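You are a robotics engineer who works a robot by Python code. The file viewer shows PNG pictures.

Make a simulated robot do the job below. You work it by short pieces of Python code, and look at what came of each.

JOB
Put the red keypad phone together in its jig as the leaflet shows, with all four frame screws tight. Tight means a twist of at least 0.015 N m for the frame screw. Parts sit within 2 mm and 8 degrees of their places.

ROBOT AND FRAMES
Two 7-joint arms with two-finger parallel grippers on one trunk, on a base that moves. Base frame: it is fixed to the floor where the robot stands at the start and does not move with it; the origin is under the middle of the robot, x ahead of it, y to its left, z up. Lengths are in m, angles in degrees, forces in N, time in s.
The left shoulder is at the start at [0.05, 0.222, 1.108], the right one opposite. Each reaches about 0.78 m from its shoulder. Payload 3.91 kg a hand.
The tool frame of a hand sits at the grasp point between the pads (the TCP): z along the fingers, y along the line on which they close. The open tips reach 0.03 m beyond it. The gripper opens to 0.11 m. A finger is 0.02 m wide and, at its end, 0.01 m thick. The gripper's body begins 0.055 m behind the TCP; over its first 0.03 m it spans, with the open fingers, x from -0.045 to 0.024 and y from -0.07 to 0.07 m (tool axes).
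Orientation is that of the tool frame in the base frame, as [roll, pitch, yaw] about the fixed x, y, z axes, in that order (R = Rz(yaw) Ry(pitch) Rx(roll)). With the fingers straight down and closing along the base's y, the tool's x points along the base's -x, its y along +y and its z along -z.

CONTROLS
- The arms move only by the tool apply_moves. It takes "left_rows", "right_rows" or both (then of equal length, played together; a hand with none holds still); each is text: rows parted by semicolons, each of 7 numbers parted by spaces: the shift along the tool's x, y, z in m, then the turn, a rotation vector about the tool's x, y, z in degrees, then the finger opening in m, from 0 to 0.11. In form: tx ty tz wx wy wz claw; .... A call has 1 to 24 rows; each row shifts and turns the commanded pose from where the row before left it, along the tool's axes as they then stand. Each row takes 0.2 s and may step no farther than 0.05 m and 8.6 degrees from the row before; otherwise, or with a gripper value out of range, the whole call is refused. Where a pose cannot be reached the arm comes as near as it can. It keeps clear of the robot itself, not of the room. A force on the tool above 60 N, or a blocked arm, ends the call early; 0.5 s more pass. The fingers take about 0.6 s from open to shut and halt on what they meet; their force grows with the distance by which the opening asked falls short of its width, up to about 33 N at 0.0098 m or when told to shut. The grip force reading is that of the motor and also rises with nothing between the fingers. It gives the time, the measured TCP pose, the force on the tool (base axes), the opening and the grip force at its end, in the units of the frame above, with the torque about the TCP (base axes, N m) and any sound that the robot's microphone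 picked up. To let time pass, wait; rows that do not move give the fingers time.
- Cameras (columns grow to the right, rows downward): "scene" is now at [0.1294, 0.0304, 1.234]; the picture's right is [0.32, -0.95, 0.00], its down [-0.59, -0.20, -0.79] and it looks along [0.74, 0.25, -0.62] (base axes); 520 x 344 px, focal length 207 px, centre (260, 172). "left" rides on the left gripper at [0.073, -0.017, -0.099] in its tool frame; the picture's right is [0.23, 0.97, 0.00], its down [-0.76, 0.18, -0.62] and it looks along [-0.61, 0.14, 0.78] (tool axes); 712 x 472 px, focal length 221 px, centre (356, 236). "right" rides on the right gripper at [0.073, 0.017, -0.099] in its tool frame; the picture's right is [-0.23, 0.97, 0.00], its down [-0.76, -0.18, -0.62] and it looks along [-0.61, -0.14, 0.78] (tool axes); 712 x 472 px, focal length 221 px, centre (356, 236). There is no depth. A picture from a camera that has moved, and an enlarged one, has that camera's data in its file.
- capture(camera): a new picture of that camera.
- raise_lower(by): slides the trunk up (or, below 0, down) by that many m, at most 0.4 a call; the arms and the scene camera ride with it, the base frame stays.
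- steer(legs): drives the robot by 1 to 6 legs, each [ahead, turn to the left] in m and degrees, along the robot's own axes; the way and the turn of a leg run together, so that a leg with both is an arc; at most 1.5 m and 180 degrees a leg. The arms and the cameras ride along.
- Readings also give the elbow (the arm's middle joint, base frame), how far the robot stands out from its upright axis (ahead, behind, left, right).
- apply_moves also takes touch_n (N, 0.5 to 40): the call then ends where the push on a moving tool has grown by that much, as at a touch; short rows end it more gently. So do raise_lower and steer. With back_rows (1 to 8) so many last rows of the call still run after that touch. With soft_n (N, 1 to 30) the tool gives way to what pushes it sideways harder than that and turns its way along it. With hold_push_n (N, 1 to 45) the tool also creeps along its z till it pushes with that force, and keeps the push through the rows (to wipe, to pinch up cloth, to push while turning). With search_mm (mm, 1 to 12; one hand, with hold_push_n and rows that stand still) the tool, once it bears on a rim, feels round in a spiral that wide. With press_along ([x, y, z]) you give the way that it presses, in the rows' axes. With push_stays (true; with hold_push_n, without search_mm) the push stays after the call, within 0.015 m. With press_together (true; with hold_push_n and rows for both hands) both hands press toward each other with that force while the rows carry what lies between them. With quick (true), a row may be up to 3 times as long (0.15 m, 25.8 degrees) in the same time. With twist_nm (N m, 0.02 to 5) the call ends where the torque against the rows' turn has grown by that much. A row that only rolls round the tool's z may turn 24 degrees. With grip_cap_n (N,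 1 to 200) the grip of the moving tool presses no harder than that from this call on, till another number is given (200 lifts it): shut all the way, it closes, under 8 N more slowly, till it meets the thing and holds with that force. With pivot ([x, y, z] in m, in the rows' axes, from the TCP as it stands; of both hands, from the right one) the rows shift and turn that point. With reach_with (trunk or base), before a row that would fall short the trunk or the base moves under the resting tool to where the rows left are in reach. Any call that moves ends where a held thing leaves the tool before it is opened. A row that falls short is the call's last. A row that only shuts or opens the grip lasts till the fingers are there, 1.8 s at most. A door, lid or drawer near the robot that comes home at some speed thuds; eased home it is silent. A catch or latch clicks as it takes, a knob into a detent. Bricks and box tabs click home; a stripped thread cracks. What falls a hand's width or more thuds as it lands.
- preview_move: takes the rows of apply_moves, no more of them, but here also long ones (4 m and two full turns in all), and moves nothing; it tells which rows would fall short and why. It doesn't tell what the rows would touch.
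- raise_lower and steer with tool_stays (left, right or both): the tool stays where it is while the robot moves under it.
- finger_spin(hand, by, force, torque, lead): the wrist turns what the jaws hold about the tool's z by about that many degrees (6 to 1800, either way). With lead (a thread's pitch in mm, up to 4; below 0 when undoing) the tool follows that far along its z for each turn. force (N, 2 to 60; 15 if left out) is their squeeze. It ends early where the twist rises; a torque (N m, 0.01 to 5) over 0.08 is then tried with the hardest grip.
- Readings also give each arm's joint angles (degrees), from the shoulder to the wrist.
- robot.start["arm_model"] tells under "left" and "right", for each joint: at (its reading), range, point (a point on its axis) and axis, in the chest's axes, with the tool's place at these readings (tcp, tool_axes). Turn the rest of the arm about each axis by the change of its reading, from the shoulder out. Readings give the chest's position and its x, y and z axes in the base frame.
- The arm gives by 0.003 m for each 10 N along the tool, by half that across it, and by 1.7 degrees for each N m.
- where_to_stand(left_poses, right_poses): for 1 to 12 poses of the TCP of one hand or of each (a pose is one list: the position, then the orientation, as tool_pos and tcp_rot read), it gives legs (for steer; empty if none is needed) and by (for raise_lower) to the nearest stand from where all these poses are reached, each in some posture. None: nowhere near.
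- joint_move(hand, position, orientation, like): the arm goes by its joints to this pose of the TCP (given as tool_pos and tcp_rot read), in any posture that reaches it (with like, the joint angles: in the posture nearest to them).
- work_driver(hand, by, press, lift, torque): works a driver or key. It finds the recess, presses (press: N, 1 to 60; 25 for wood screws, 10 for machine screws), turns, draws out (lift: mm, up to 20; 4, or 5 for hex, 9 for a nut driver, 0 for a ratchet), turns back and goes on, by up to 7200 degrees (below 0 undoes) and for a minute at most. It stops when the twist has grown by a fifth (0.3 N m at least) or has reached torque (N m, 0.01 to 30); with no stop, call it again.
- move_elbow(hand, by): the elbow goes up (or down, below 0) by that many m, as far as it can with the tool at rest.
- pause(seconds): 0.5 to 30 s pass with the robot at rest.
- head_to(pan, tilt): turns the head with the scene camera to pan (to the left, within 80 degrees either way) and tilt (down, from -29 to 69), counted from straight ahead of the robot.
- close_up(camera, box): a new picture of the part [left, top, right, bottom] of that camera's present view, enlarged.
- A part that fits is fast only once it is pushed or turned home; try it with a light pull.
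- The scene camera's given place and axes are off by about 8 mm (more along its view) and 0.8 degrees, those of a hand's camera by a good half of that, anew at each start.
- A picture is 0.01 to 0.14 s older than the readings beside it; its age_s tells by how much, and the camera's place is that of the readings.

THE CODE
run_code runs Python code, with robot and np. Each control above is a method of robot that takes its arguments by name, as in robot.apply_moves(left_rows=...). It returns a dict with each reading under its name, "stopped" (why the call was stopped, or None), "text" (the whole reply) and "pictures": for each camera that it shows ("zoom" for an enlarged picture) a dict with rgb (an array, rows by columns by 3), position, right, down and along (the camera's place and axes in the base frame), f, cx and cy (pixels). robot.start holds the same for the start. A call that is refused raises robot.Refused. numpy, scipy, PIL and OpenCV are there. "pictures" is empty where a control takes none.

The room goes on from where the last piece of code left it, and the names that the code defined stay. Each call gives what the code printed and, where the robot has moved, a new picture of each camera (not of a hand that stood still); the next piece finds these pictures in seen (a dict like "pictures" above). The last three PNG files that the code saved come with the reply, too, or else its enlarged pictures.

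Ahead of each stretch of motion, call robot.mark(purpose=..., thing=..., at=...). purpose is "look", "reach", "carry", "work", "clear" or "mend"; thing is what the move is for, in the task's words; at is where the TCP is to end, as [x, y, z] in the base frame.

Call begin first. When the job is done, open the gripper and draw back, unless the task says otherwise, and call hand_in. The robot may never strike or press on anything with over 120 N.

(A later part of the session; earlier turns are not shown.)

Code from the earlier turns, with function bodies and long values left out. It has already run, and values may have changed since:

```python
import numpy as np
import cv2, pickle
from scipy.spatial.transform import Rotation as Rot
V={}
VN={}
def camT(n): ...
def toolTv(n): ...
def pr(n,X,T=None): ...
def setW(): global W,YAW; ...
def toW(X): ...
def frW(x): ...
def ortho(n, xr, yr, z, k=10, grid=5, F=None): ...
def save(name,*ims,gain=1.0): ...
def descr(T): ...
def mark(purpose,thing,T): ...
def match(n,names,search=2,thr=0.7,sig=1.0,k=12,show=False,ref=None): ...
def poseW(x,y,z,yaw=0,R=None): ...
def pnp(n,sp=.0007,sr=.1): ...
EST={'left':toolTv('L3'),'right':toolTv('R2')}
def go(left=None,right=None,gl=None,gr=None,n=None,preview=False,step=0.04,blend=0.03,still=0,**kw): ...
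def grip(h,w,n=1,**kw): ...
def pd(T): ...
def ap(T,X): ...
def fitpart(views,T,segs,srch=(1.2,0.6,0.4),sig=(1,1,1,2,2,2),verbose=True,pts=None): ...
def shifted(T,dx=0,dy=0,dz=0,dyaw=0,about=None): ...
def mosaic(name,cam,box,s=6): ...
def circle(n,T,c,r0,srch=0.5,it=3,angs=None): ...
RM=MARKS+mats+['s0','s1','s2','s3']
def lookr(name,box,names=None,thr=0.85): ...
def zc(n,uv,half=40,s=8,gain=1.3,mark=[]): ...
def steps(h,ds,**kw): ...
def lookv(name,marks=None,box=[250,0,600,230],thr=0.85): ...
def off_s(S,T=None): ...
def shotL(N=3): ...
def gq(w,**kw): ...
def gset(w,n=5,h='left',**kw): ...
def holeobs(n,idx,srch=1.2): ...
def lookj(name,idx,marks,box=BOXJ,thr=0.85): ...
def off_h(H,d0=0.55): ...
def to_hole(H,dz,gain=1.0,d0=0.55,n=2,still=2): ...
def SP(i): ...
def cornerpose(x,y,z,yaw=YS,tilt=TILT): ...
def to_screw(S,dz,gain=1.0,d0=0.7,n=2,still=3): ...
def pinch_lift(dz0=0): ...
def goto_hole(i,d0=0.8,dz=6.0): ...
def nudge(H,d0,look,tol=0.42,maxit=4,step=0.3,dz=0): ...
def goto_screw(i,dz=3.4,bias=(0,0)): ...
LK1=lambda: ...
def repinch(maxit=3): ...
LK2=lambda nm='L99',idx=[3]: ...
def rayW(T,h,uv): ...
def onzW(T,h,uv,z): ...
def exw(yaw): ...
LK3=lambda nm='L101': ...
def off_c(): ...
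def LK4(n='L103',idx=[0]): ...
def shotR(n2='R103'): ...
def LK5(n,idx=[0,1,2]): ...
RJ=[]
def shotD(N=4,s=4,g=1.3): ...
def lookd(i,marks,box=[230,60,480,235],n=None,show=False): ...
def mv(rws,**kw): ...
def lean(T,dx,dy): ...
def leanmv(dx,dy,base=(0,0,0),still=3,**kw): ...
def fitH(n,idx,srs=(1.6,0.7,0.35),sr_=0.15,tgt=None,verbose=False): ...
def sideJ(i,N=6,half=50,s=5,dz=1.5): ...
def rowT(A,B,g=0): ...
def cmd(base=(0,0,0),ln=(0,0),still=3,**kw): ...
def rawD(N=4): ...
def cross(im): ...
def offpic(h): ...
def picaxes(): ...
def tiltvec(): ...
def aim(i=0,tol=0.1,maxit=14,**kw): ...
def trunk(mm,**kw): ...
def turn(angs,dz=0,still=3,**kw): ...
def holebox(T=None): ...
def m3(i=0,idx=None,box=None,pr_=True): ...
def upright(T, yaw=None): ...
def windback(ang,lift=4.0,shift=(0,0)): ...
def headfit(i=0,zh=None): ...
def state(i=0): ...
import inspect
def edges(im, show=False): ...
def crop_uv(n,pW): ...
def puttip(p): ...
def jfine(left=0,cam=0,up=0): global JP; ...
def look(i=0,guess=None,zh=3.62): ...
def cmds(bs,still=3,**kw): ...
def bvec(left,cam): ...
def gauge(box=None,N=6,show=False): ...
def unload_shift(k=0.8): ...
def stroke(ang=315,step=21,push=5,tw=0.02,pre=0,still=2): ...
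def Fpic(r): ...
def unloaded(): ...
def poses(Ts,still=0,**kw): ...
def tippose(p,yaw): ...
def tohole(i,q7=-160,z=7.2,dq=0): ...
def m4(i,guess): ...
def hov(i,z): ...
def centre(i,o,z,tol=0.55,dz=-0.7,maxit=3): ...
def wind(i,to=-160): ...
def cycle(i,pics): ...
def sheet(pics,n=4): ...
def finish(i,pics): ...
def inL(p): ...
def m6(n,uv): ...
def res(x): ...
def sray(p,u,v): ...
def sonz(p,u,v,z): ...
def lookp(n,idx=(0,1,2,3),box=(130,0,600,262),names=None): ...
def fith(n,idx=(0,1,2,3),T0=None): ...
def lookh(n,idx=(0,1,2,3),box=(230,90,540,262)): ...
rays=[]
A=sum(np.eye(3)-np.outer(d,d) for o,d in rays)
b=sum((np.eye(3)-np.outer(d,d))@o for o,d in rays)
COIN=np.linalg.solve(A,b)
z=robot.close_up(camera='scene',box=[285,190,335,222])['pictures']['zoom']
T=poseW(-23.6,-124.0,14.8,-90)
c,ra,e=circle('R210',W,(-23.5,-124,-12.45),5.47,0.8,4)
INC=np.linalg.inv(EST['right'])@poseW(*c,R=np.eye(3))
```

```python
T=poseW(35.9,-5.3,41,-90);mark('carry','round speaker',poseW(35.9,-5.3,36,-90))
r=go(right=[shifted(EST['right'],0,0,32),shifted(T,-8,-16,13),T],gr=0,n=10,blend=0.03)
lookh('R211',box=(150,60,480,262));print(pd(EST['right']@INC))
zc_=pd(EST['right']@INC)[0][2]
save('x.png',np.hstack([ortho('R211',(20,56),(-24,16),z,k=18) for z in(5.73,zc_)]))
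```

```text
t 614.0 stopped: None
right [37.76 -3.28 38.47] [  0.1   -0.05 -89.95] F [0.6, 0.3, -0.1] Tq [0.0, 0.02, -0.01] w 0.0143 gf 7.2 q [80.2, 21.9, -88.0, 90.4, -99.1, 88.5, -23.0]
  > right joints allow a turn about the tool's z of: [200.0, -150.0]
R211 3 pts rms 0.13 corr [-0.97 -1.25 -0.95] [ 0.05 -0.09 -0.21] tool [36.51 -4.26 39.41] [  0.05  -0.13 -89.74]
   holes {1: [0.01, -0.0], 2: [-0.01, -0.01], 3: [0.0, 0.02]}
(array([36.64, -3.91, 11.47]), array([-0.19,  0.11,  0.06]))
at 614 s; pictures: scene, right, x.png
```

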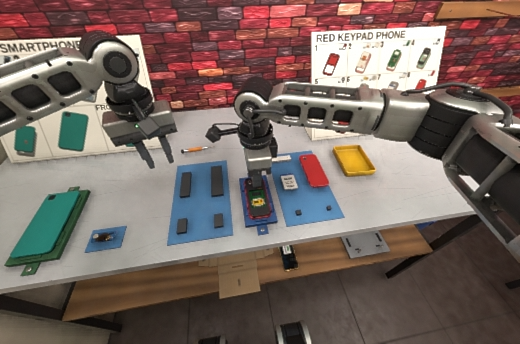

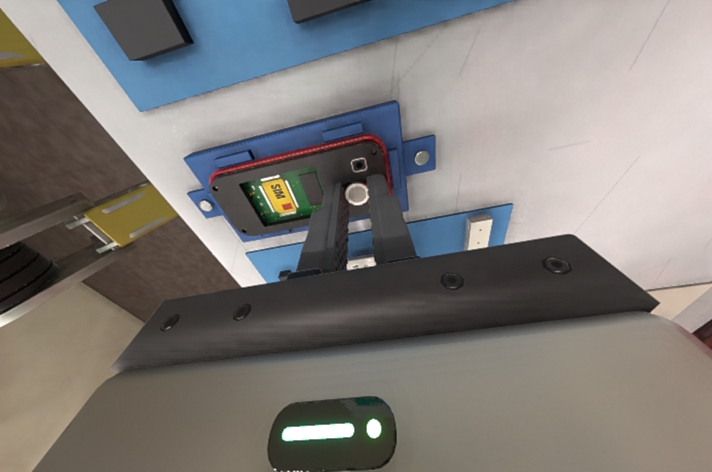

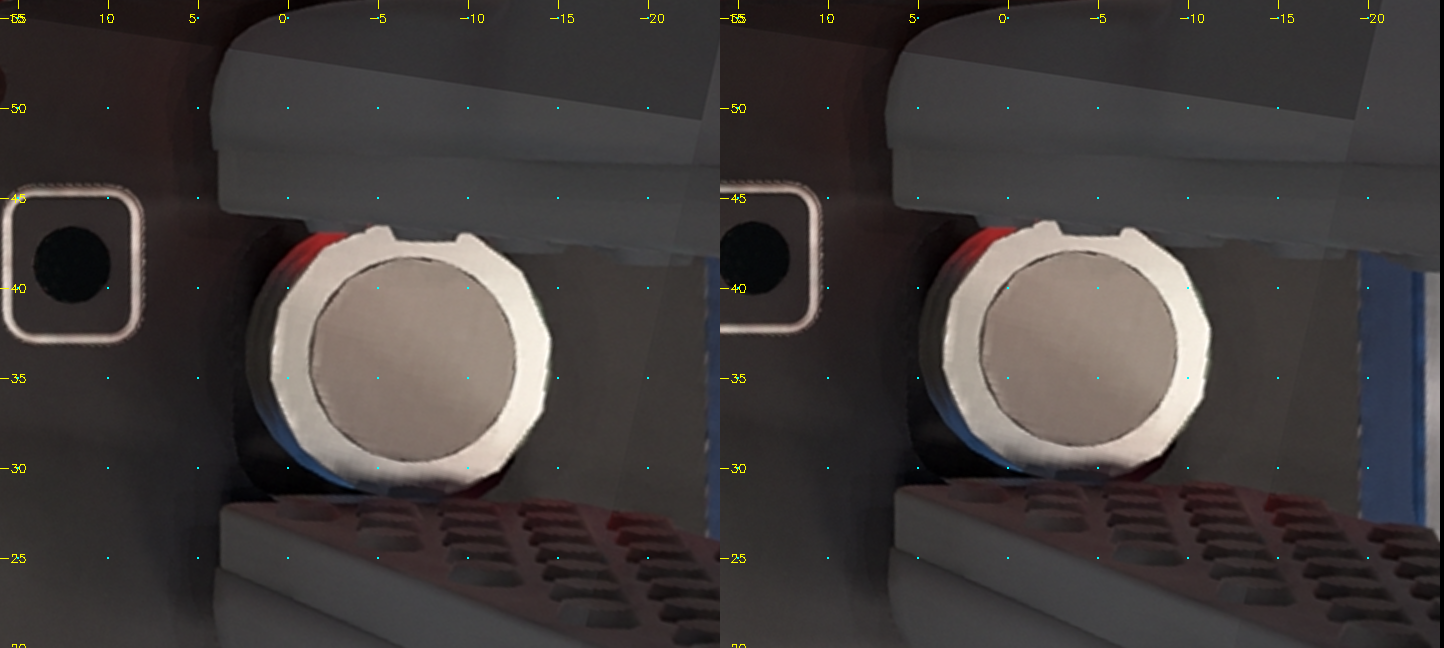

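```python
L_=[]
for n in V:
    try:
        cam=toW(camT(n)[:3,3]);X=frW([-23.6,-124.1,-14]);Y=(X-camT(n)[:3,3])@camT(n)[:3,:3]
        uv=pr(n,X);h,w=V[n]['rgb'].shape[:2]
        if Y[2]<=0 or not(45<uv[0]<w-45 and 45<uv[1]<h-45): continue
        d=cam-[-23.6,-124.1,-14];L_.append((np.degrees(np.arctan2(d[2],np.hypot(*d[:2]))),n,np.linalg.norm(d),uv))
    except Exception as ex: pass
L_.sort(key=lambda x:x[0]);print([(round(a),n,round(d)) for a,n,d,_ in L_[:14]])
ims=[zc(n,uv,half=45,s=4,gain=1.5) for a,n,d,uv in L_[:8]]
save('x.png',np.vstack([np.hstack(ims[:4]),np.hstack(ims[4:8])]))
z2=robot.close_up(camera='scene',box=[345,72,385,98])['pictures']['zoom'];save('y.png',cv2.resize(z2['rgb'],None,fx=2,fy=2,interpolation=cv2.INTER_CUBIC))
```

```text
[(11, 'LS', 412), (11, 'L37', 411), (32, 'L92', 227), (46, 'L2', 350), (48, 'L21w', 182), (53, 'R202', 165), (53, 'R201', 166), (54, 'S32', 528), (54, 'S33', 529), (54, 'S34', 529), (54, 'S1', 528), (61, 'R200', 198), (62, 'R209', 141), (62, 'R210', 141)]
at 614 s; pictures: x.png, y.png
```

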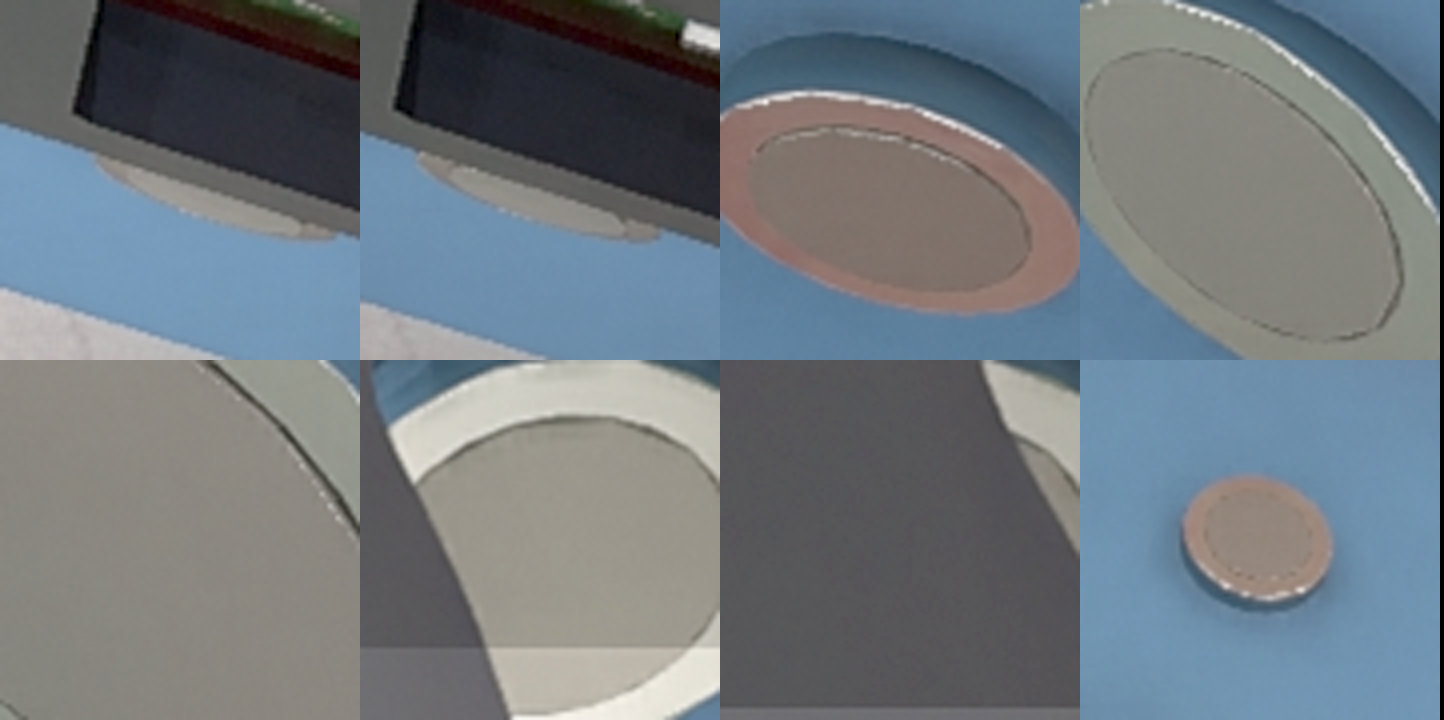

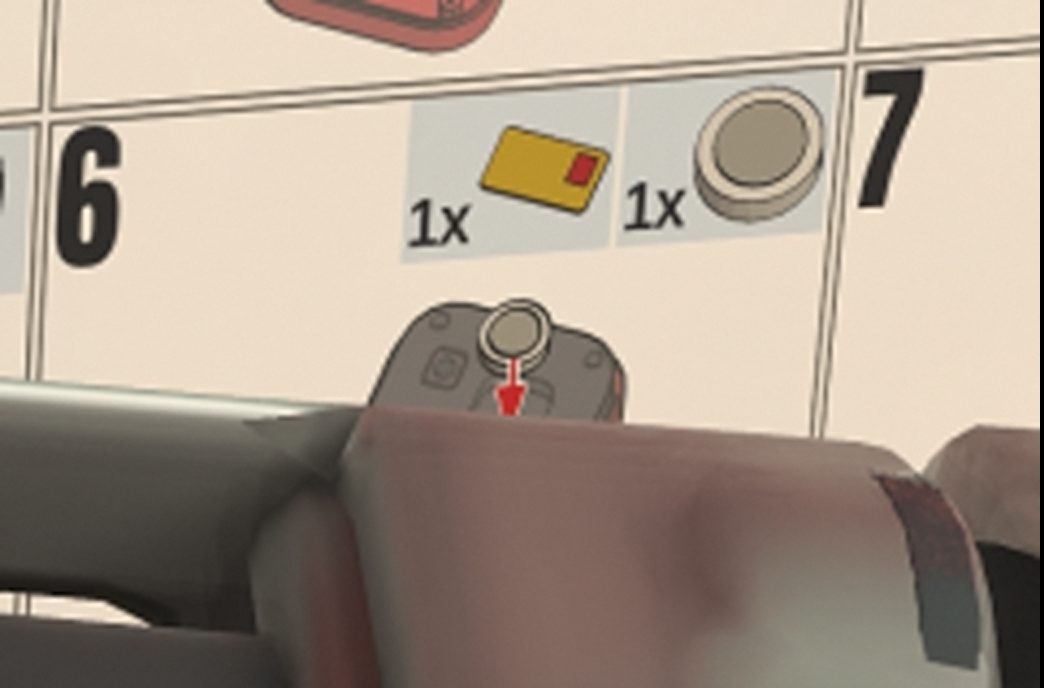

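```python
r=steps('right',[(-0.65,-1.05,-0.3),(0,0,0),(0,0,-1.5),(0,0,-1.5)],touch_n=2.5)
lookh('R212',box=(150,60,480,262));print(pd(EST['right']@INC))
zc_=pd(EST['right']@INC)[0][2]
save('x.png',np.hstack([ortho('R212',(20,56),(-24,16),z,k=18) for z in(5.73,zc_)]))
```

```text
t 615.2 stopped: None
right [36.98 -4.06 37.79] [  0.1    0.02 -89.9 ] F [-0.5, 0.2, 0.3] Tq [0.02, 0.0, -0.03] w 0.0143 gf 7.3 q [80.0, 22.1, -88.2, 90.6, -99.4, 88.1, -23.1]
  > right joints allow a turn about the tool's z of: [200.0, -150.0]
R212 3 pts rms 0.15 corr [-1.16 -0.78  0.92] [ 0.01 -0.05 -0.17] tool [36.21 -5.23 36.87] [  0.09  -0.04 -89.73]
   holes {1: [0.01, -0.0], 2: [-0.0, -0.02], 3: [-0.0, 0.02]}
(array([36.35, -4.83,  8.92]), array([-0.09,  0.08,  0.08]))
at 615 s; pictures: scene, x.png
```

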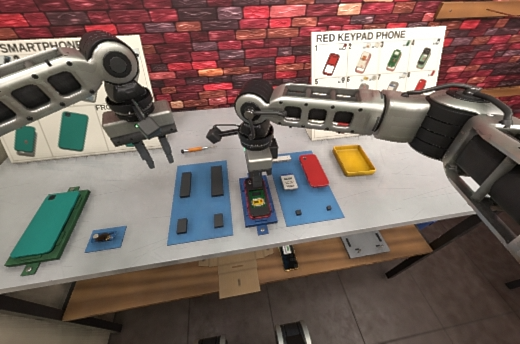

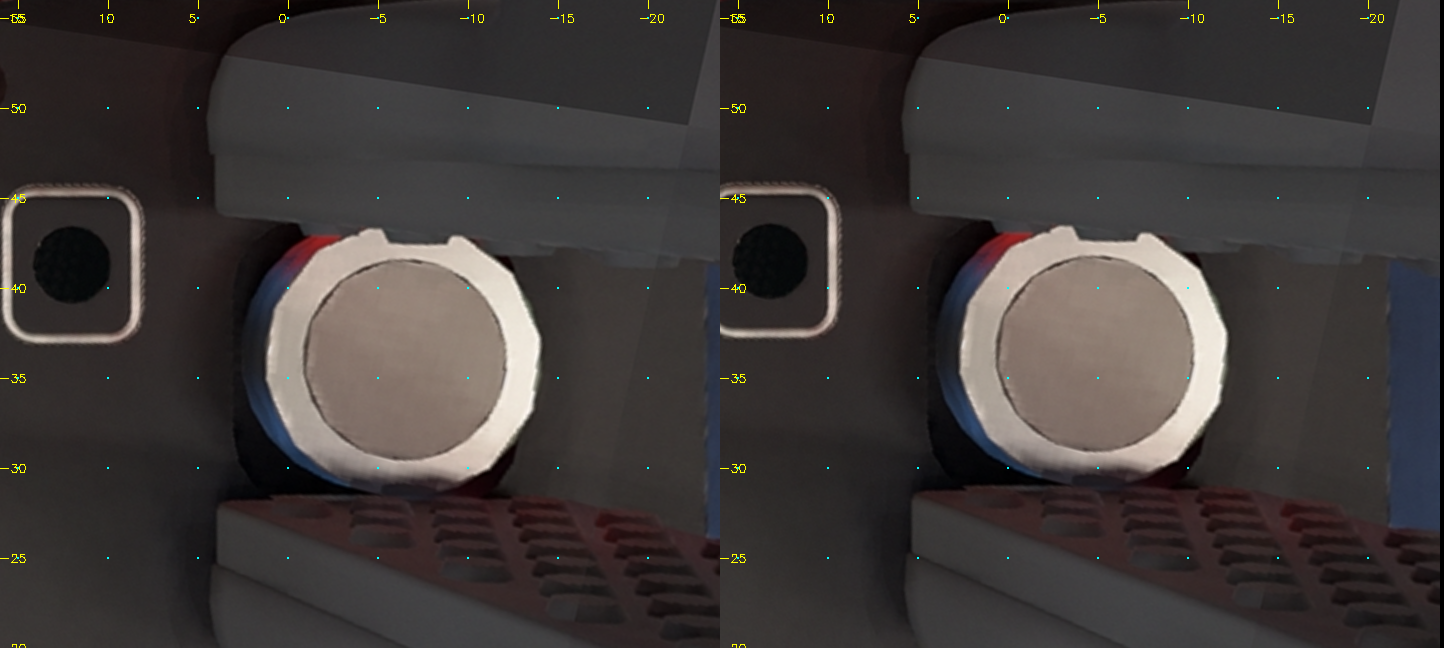

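```python
r=steps('right',[(-0.3,-0.1,-0.6),(0,0,-0.8)],touch_n=2.5)
lookh('R213',box=(150,60,480,262));print(pd(EST['right']@INC))
zc_=pd(EST['right']@INC)[0][2]
save('x.png',np.hstack([ortho('R213',(20,56),(-24,16),z,k=18) for z in(5.73,zc_)]))
```

```text
t 616.1 stopped: None
right [36.58 -4.07 34.77] [  0.27  -0.01 -89.88] F [-0.5, -0.2, 0.4] Tq [-0.03, -0.01, 0.02] w 0.0143 gf 6.6 q [79.9, 22.2, -88.2, 90.7, -99.5, 88.0, -23.1]
  > right joints allow a turn about the tool's z of: [200.0, -150.0]
R213 3 pts rms 0.13 corr [-1.85 -0.72 -1.23] [ 0.04 -0.08 -0.21] tool [35.86 -5.92 36.  ] [  0.23  -0.09 -89.67]
   holes {1: [0.01, 0.0], 2: [-0.01, -0.01], 3: [-0.0, 0.02]}
(array([36.06, -5.55,  8.06]), array([-0.14, -0.07,  0.13]))
at 616 s; pictures: scene, x.png
```

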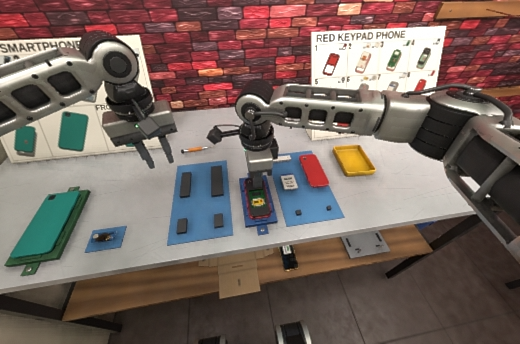

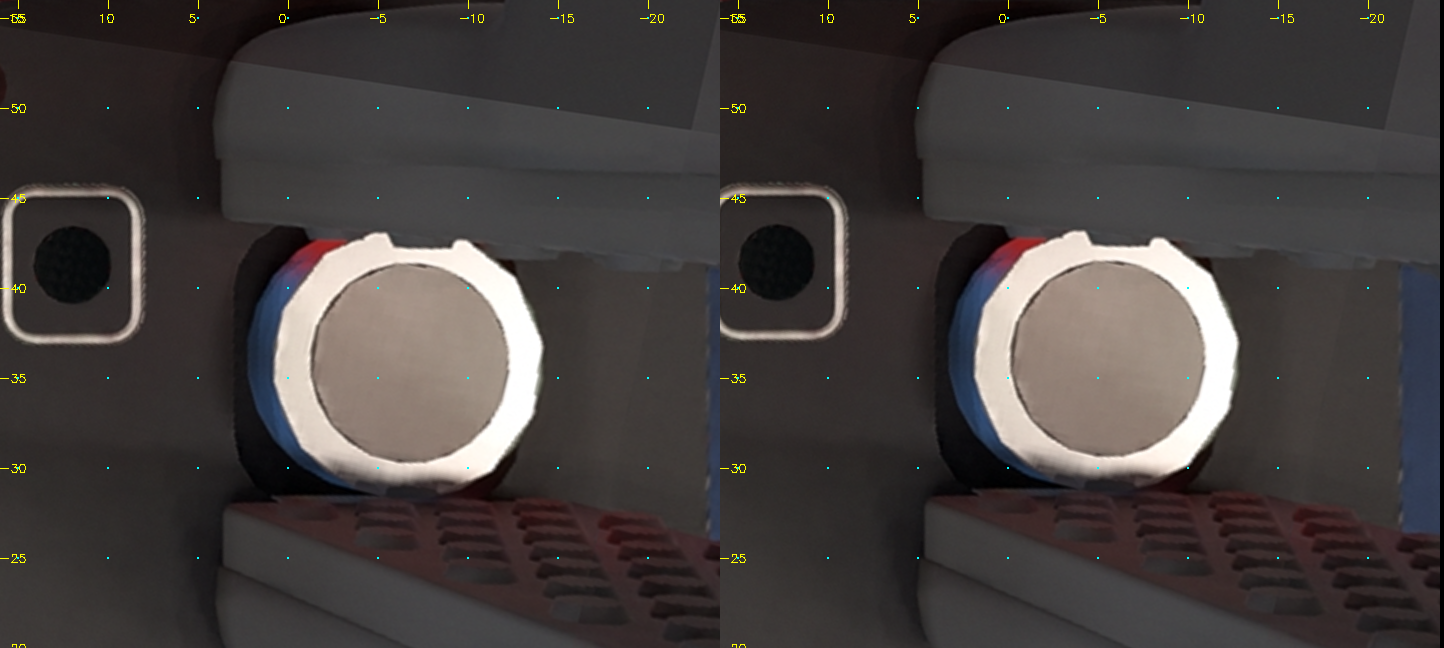

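```python
mark('clear','round speaker',shifted(EST['right'],0,0,25))
r=gset(0.021,n=2,h='right');print([l for l in r['text'].split('\n') if 'heard' in l])
lookh('R214',box=(150,60,480,262))
c,ra,e=circle('R214',W,(36,-5.3,5.2),5.47,1.0,4);print(c,ra,e)
save('x.png',ortho('R214',(20,56),(-24,16),5.73,k=20))
```

```text
ask 0.021 t 616.9 w 0.0213 gf 0.1 F [0.01, -0.06, 0.42] None
[]
R214 3 pts rms 0.20 corr [-1.71  1.54 -0.47] [ 0.02 -0.1  -0.2 ] tool [35.59 -5.93 35.81] [  0.11  -0.05 -90.19]
   holes {1: [0.01, -0.0], 2: [-0.01, -0.02], 3: [0.0, 0.04]}
[35.964  -5.4121  5.2   ] 5.484756289456053 0.01364414752761478
at 617 s; pictures: scene, right, x.png
```

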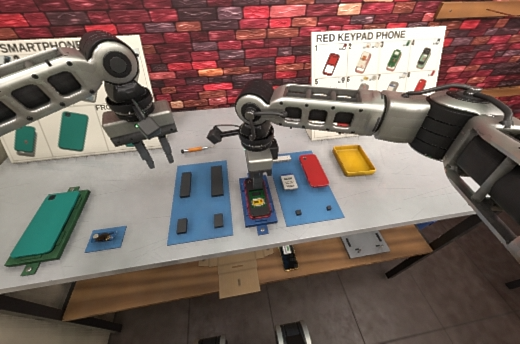

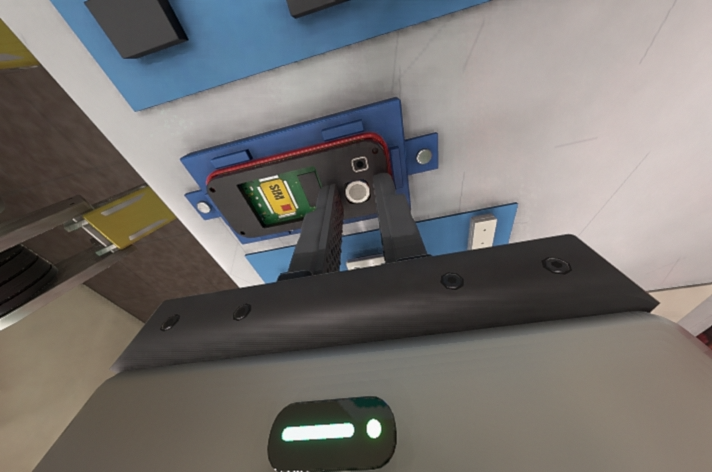

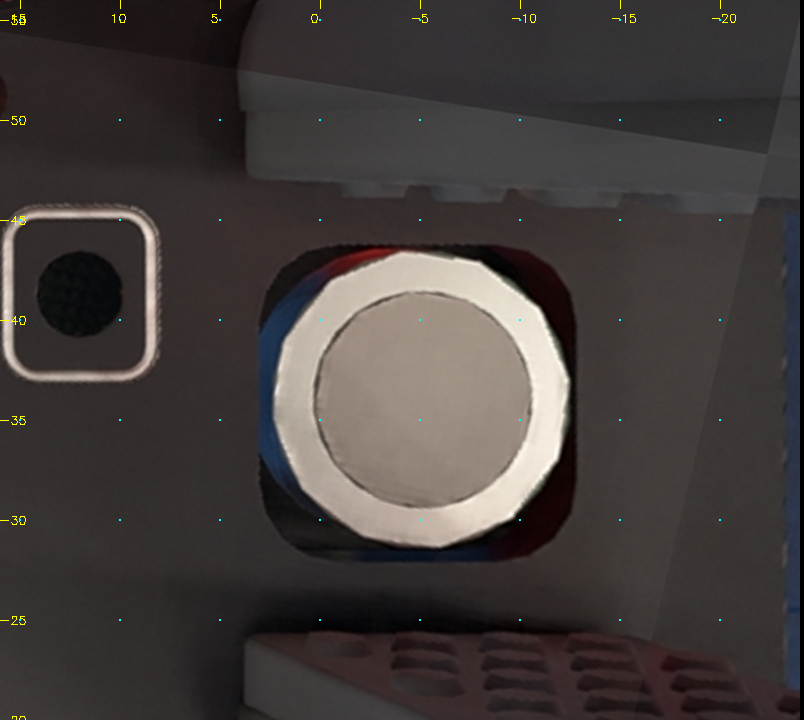

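```python
save('x.png',np.hstack([ortho(n,(4,66),(-112,-68),-1.65,k=13) for n in['R208','R200']]+[ortho('R214',(-41,21),(-22,22),5.73,k=13)]))
```

```text
at 617 s; pictures: x.png
```

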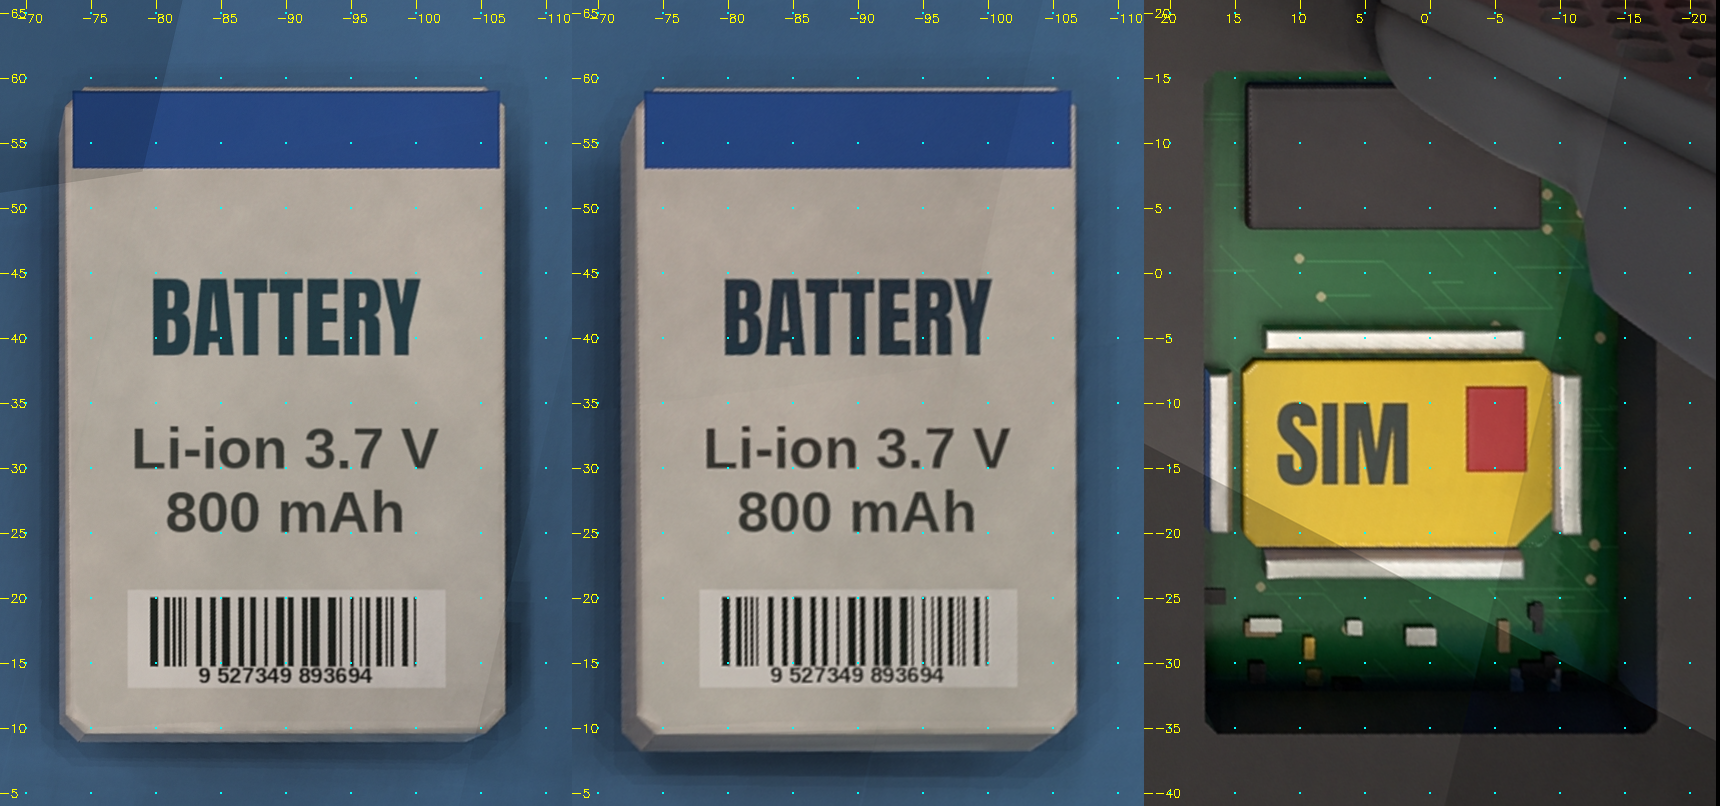

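```python
T=poseW(34.5,-89.95,26.2,-90);mark('reach','battery',T)
r=go(right=[shifted(EST['right'],0,-4,18),shifted(T,0,6,24),shifted(T,0,0,12),T],gr=lambda s:0.021 if s<0.15 else 0.060,n=10,blend=0.015)
lookr('R215',[100,0,640,262],names=RM+RJ)
print('tips',[np.round(toW(ap(EST['right'],[0,s*30,30])),2) for s in(-1,1)])
save('x.png',ortho('R215',(-6,76),(-112,-68),-1.65,k=10))
```

```text
t 619.2 stopped: None
right [ 34.76 -87.49  25.54] [ -0.29   0.15 -89.93] F [-0.2, -0.9, -0.3] Tq [-0.02, -0.03, -0.02] w 0.0603 gf 0.0 q [78.3, 36.2, -87.9, 96.8, -99.6, 86.4, -30.9]
  > right joints allow a turn about the tool's z of: [200.0, -140.0]
R215 1 pts rms 0.13 corr [-2.61 -0.12 -0.38] [ 0.02 -0.01 -0.05] tool [ 34.65 -90.1   25.92] [ -0.31   0.14 -89.87]
R215 1 pts rms 0.13 corr [-2.61 -0.12 -0.38] [ 0.02 -0.01 -0.05] tool [ 34.65 -90.1   25.92] [ -0.31   0.14 -89.87]
tips [array([  4.49, -90.09,  -3.92]), array([ 64.49, -89.96,  -4.24])]
at 619 s; pictures: scene, right, x.png
```

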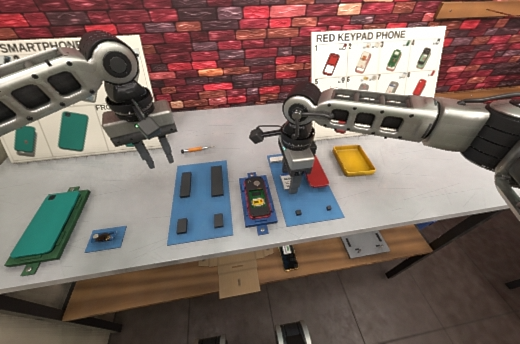

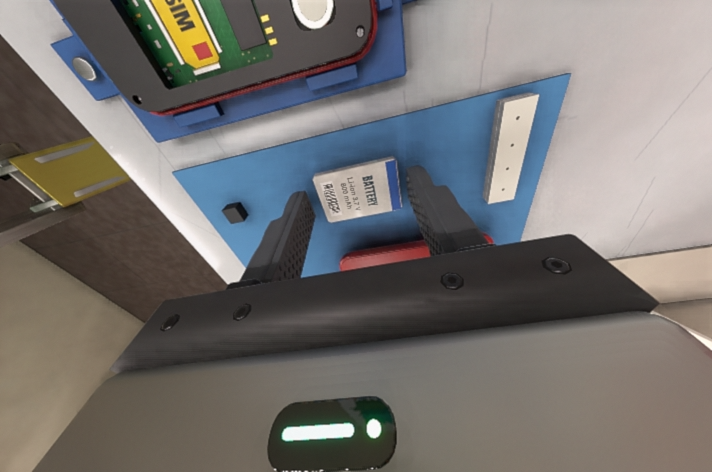

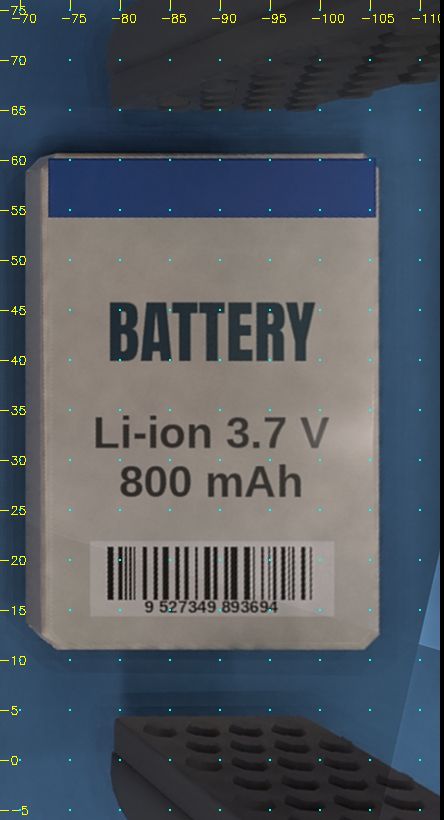

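```python
def refit(n,names,d=(0,0,0),holes=()):
    D=np.linalg.inv(toolTv(n))@shifted(toolTv(n),*d);T0=shifted(toolTv(n),*d);VN[n]=np.zeros(6);VN[n][:3]=(np.linalg.inv(toolTv(n))@T0)[:3,3]
    m=match(n,names,search=1.5,thr=0.85,sig=0.7);pnp(n,sp=.003,sr=.15)
    m=match(n,names,search=0.7,thr=0.85,sig=0.7)
    if holes: print(fitH(n,list(holes),srs=(0.6,0.35)))
    pnp(n,sp=.003,sr=.15);EST['right']=toolTv(n);print([k[0] for k in m])
refit('R215',RM+RJ,(-1.3,-0.8,0),holes=(0,3))
print('tips',[np.round(toW(ap(EST['right'],[0,s*30,30])),2) for s in(-1,1)])
save('x.png',ortho('R215',(-6,76),(-112,-68),-1.65,k=10))
```

```text
R215 10 pts rms 3.29 corr [-3.41 -1.42 -0.43] [-0.13  0.05 -0.16] tool [ 33.35 -90.9   25.97] [ -0.16   0.2  -89.77]
{}
R215 9 pts rms 0.39 corr [-3.33 -1.37 -0.56] [-0.06 -0.02 -0.17] tool [ 33.4  -90.82  26.1 ] [ -0.23   0.13 -89.76]
['j1', 'ba0', 'ba1', 'ba2', 'ba3', 'ba4', 'mRFL', 'r11', 'r12']
tips [array([  3.29, -90.88,  -3.78]), array([ 63.28, -90.63,  -4.02])]
at 619 s; pictures: x.png
```

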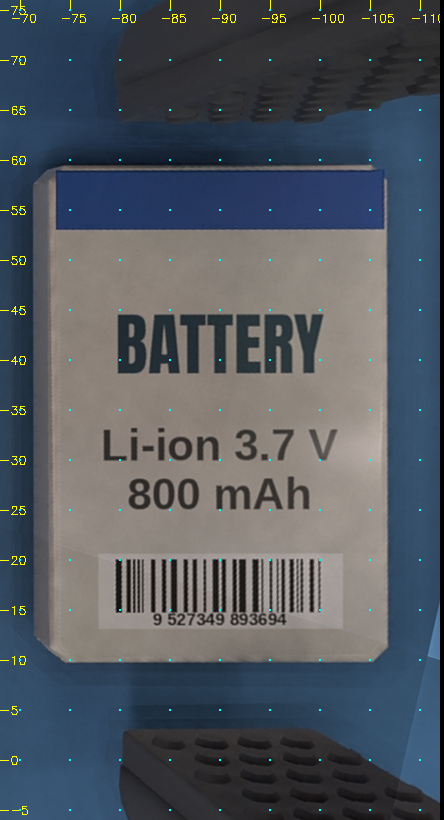

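```python
r=grip('right',0.0,n=1,grip_cap_n=8)
if r['right_grip_force']<4: r=gset(0.0,n=2,h='right')
E=EST['right'].copy();mosaic('R216','right',[100,0,640,262]);VN['R216']=np.zeros(6);VN['R216'][:3]=(np.linalg.inv(toolTv('R216'))@E)[:3,3]
refit('R216',[k for k in RM+RJ if k[:2]!='ba'])
SB_=[((25,14,0),(25,-4,0)),((-23,17,0),(18,17,0)),((18,-17,0),(-23,-17,0))]
def batfit(n,T,verbose=True):
    # blue stripe's near edge, right side, left top edge
    sg=[((18.55,14,0),(18.55,-14,0)),((19.5,16.4,0),(24,16.4,0)),((17,-16.95,0),(-18,-16.95,0)),((-18,16.95,0),(17,16.95,0))]
    return fitpart([n],T,sg,srch=(1.2,0.6,0.3),sig=(1,1,0.05,0.1,0.1,1),verbose=verbose)
B0=batfit('R208',poseW(34.5,-89.95,-1.65,R=np.eye(3)));B0=batfit('R215',poseW(34.5,-89.95,-1.65,R=np.eye(3)))
B1=batfit('R216',poseW(33.4,-89.95,-1.65,R=np.eye(3)));INB=np.linalg.inv(EST['right'])@B1;print(INB[:3,3]*1e3)
save('x.png',ortho('R216',(-6,76),(-112,-68),-1.65,k=10))
```

```text
t 620.4 stopped: None
right [ 34.63 -87.34  25.44] [ -0.28   0.15 -89.91] F [-0.3, -0.2, 0.1] Tq [0.01, 0.03, -0.03] w 0.0496 gf 9.3 q [78.3, 36.2, -87.9, 96.8, -99.6, 86.4, -30.9]
  > right joints allow a turn about the tool's z of: [200.0, -140.0]
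R216 6 pts rms 5.21 corr [-4.71 -0.47  1.1 ] [ 0.16  1.95 -0.01] tool [ 34.16 -92.04  24.33] [ -0.45   2.1  -89.92]
R216 5 pts rms 4.50 corr [-3.46  0.08  0.16] [0.4  0.38 0.12] tool [ 34.72 -90.79  25.27] [ -0.68   0.53 -90.03]
['j1', 'mRNL', 'mRFL', 'r11', 'r12']
part [ 33.98 -89.42  -0.58] [-0.26  0.02 -0.09]
   R208 [(0, 28, -0.0), (2, 35, 0.03), (3, 33, 0.03)]
part [ 34.49 -90.02  -1.67] [1.04 0.   0.36]
   R215 [(0, 28, -0.0), (1, 4, 0.0), (2, 35, -0.03), (3, 35, -0.02)]
part [ 34.37 -90.04  -1.67] [2.04 0.01 0.63]
   R216 [(0, 28, -0.0), (1, 4, 0.01), (2, 35, -0.03), (3, 35, -0.02)]
[ 0.5019 -0.0225 26.9446]
at 620 s; pictures: scene, right, x.png
```

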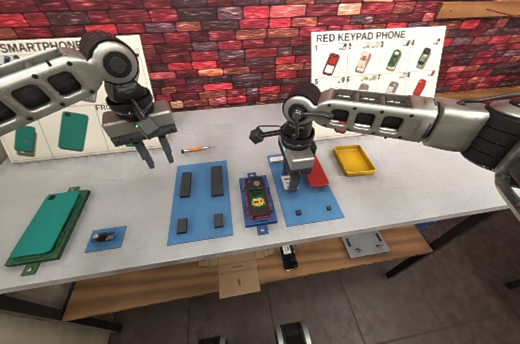

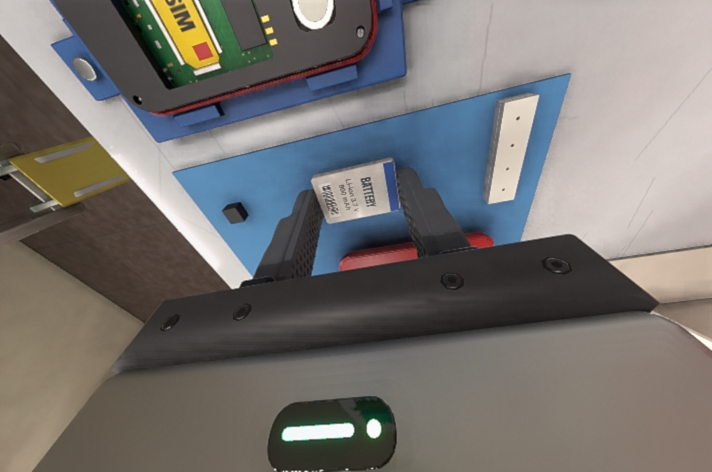

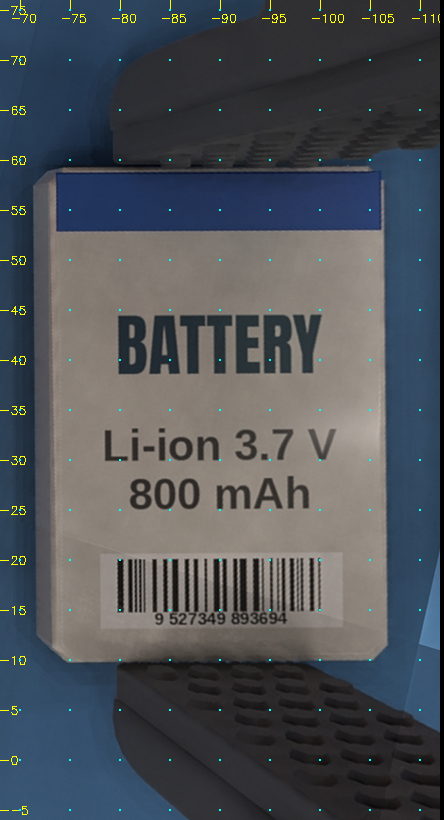

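```python
VN['R216']=np.zeros(6);D=np.linalg.inv(camT('R216'))@camT('R215')
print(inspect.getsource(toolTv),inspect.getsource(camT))
V['R216b']=dict(V['R215']);V['R216b']['rgb']=V['R216']['rgb'];VN['R216b']=VN['R215'].copy();EST['right']=toolTv('R216b')
a=ortho('R215',(4,66),(-110,-70),-1.65,k=12,grid=0);b=ortho('R216b',(4,66),(-110,-70),-1.65,k=12,grid=0)
def regis(a,b,msk,T0=None):
    T=np.eye(2,3,dtype=np.float32) if T0 is None else T0.astype(np.float32)
    f=lambda x:cv2.GaussianBlur(x.astype(np.float32).mean(2),(0,0),1.5)
    cc,T=cv2.findTransformECC(f(a),f(b),T,cv2.MOTION_EUCLIDEAN,(3,100,1e-7),msk,5);return cc,T
msk=np.zeros(a.shape[:2],np.uint8);msk[130:640,70:410]=1
cc,T=regis(a,b,msk,np.array([[1,0,0],[0,1,13]]));c0=np.array([(-70+89.95)*12,(66-34.5)*12]);c1=T[:,:2]@c0+T[:,2]
d=c1-c0;yaw=-np.degrees(np.arctan2(T[1,0],T[0,0]));print(cc,d/12,yaw)
save('x.png',np.hstack([ortho(n,(4,66),(-112,-68),-1.65,k=13) for n in['R215','R216b']]))
```

```text
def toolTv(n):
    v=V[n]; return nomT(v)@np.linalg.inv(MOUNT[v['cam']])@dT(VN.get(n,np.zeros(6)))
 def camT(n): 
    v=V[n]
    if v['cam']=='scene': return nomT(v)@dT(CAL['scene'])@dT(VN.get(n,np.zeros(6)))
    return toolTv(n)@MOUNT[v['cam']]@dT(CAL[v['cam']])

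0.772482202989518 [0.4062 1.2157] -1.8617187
at 620 s; pictures: x.png
```

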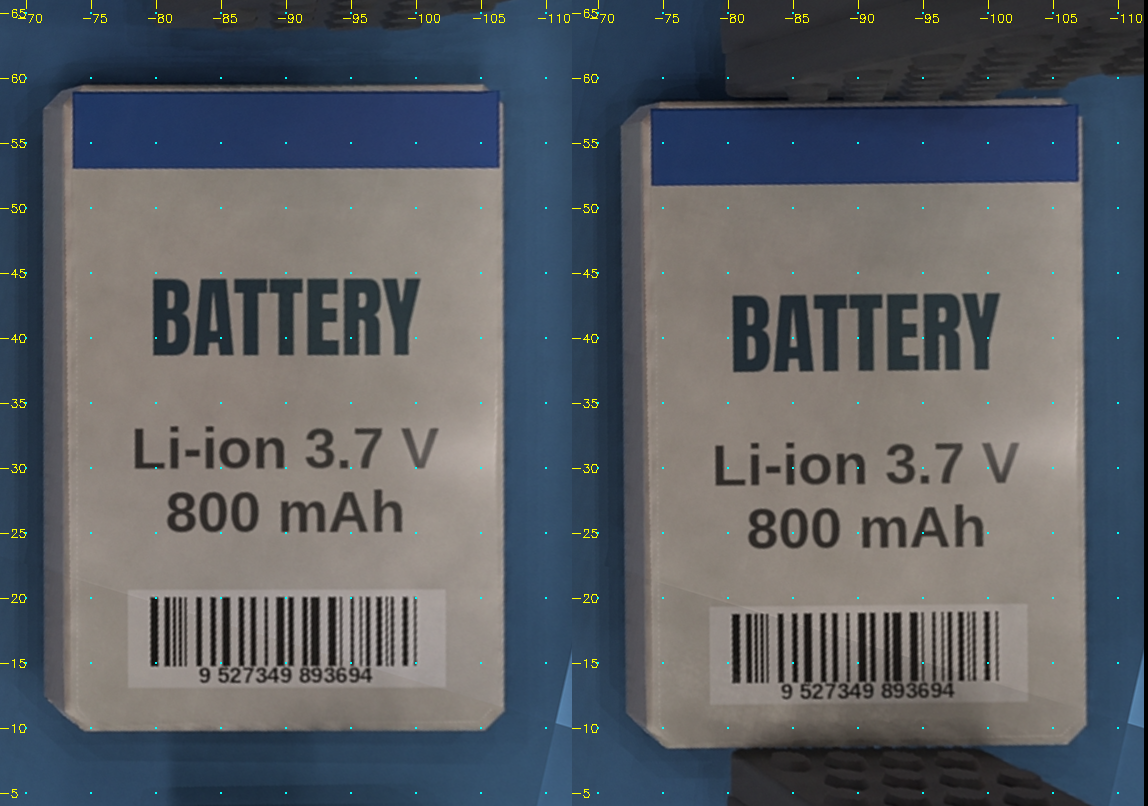

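```python
B1=poseW(33.27,-90.6,-1.65,R=Rot.from_euler('z',0.45,degrees=True).as_matrix());INB=np.linalg.inv(EST['right'])@B1;print(INB[:3,3]*1e3)
T=poseW(-10,0,13.5,R=np.eye(3))@np.linalg.inv(INB);print(descr(T));T=shifted(T,-0.4,-0.8,0)
mark('carry','battery',shifted(T,0,0,-5))
r=go(right=[shifted(EST['right'],0,0,24),shifted(T,5,-12,10),T],gr=0,n=9,blend=0.025)
lookh('R217',box=(200,90,540,262));Bp=EST['right']@INB;print(pd(Bp))
save('x.png',np.hstack([ortho('R217',(-44,24),(-26,26),z,k=12) for z in(5.73,pd(Bp)[0][2])]))
```

```text
[ 0.16   -0.0231 27.7509]
(array([-9.87, -0.22, 41.25]), array([ -0.23,   0.13, -90.21]))
t 622.5 stopped: None
right [-8.75  1.4  41.7 ] [ -0.23  -0.07 -90.44] F [0.5, 0.4, -0.7] Tq [0.01, -0.01, 0.01] w 0.0497 gf 9.0 q [80.8, 24.5, -89.3, 101.5, -98.5, 88.7, -14.1]
  > right joints allow a turn about the tool's z of: [190.0, -150.0]
R217 3 pts rms 0.11 corr [-1.52  0.31 -0.85] [ 0.02 -0.08 -0.23] tool [-8.45 -0.12 42.55] [ -0.25  -0.15 -90.21]
   holes {0: [-0.0, 0.01], 1: [0.0, -0.01], 2: [-0.0, 0.01]}
(array([-8.59, -0.03, 14.8 ]), array([-0.28,  0.02, -0.  ]))
at 623 s; pictures: scene, right, x.png
```

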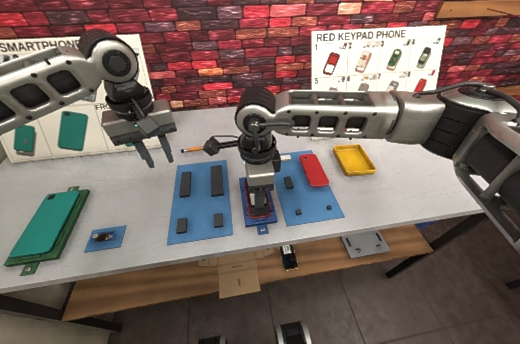

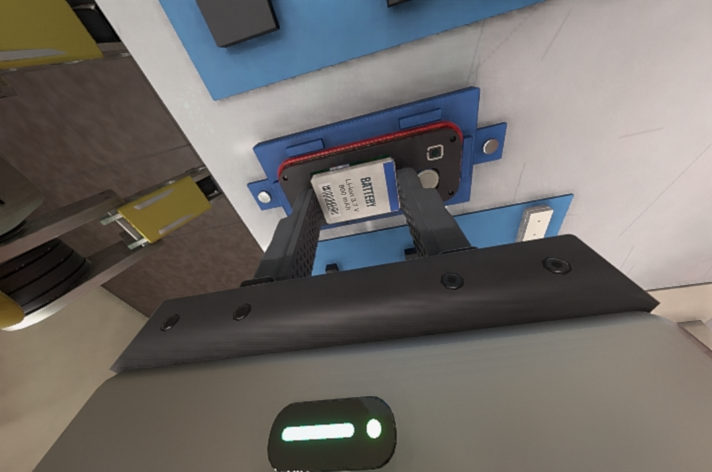

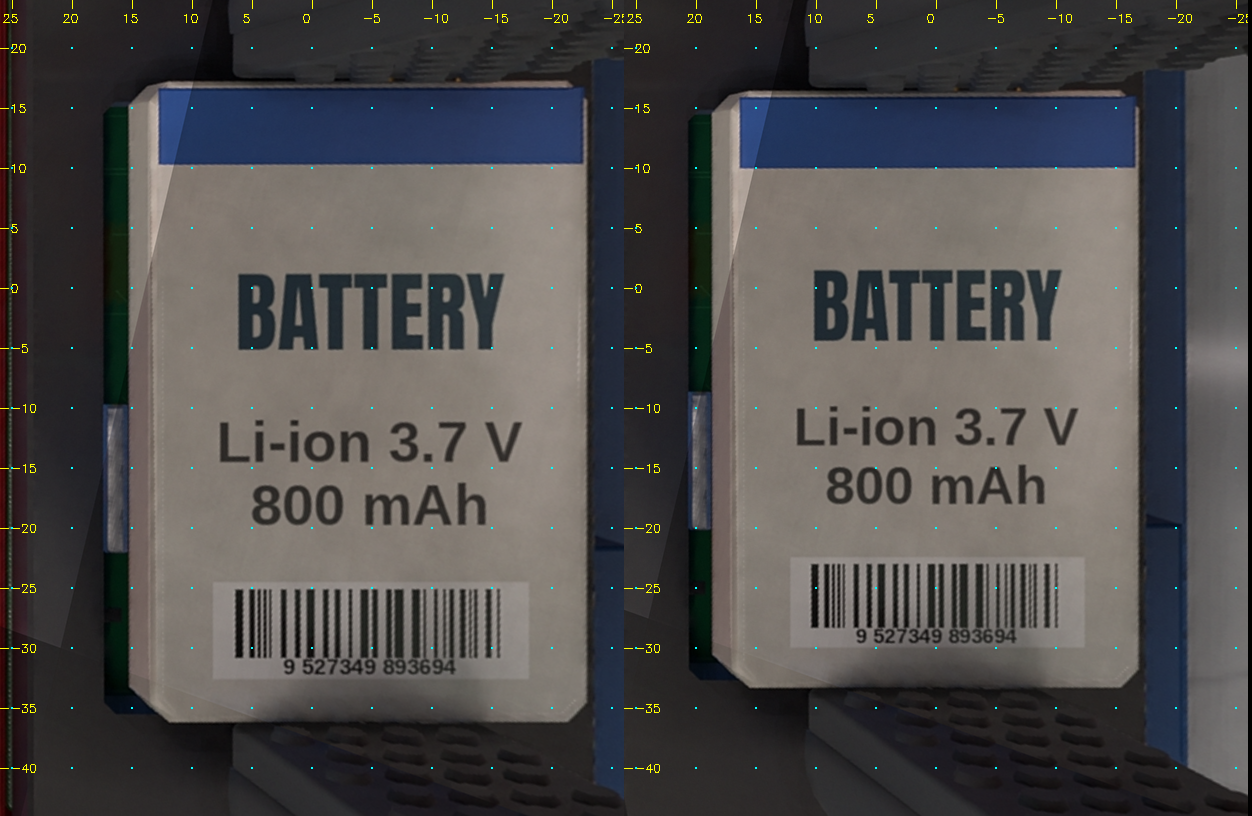

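```python
r=steps('right',[(-0.9,0,-1.7),(-0.5,0,-1.6)],touch_n=2.5)
lookh('R218',box=(200,90,540,262));Bp=EST['right']@INB;print(pd(Bp))
save('x.png',np.hstack([ortho('R218',(-44,24),(-26,26),z,k=12) for z in(5.73,pd(Bp)[0][2])]))
```

```text
t 623.4 stopped: None
right [-10.74   0.56  39.78] [ -0.26   0.03 -90.36] F [0.3, -0.1, 0.2] Tq [0.01, 0.0, -0.03] w 0.0497 gf 8.4 q [80.4, 24.7, -89.5, 101.9, -99.0, 88.3, -13.9]
  > right joints allow a turn about the tool's z of: [190.0, -160.0]
R218 3 pts rms 0.14 corr [-1.45  0.62  1.05] [-0.01 -0.1  -0.16] tool [-10.13  -0.89  38.73] [ -0.25  -0.07 -90.2 ]
   holes {0: [0.0, 0.02], 1: [0.0, -0.02], 2: [-0.0, 0.01]}
(array([-10.28,  -0.76,  10.98]), array([-0.2 ,  0.03,  0.01]))
at 623 s; pictures: scene, right, x.png
```

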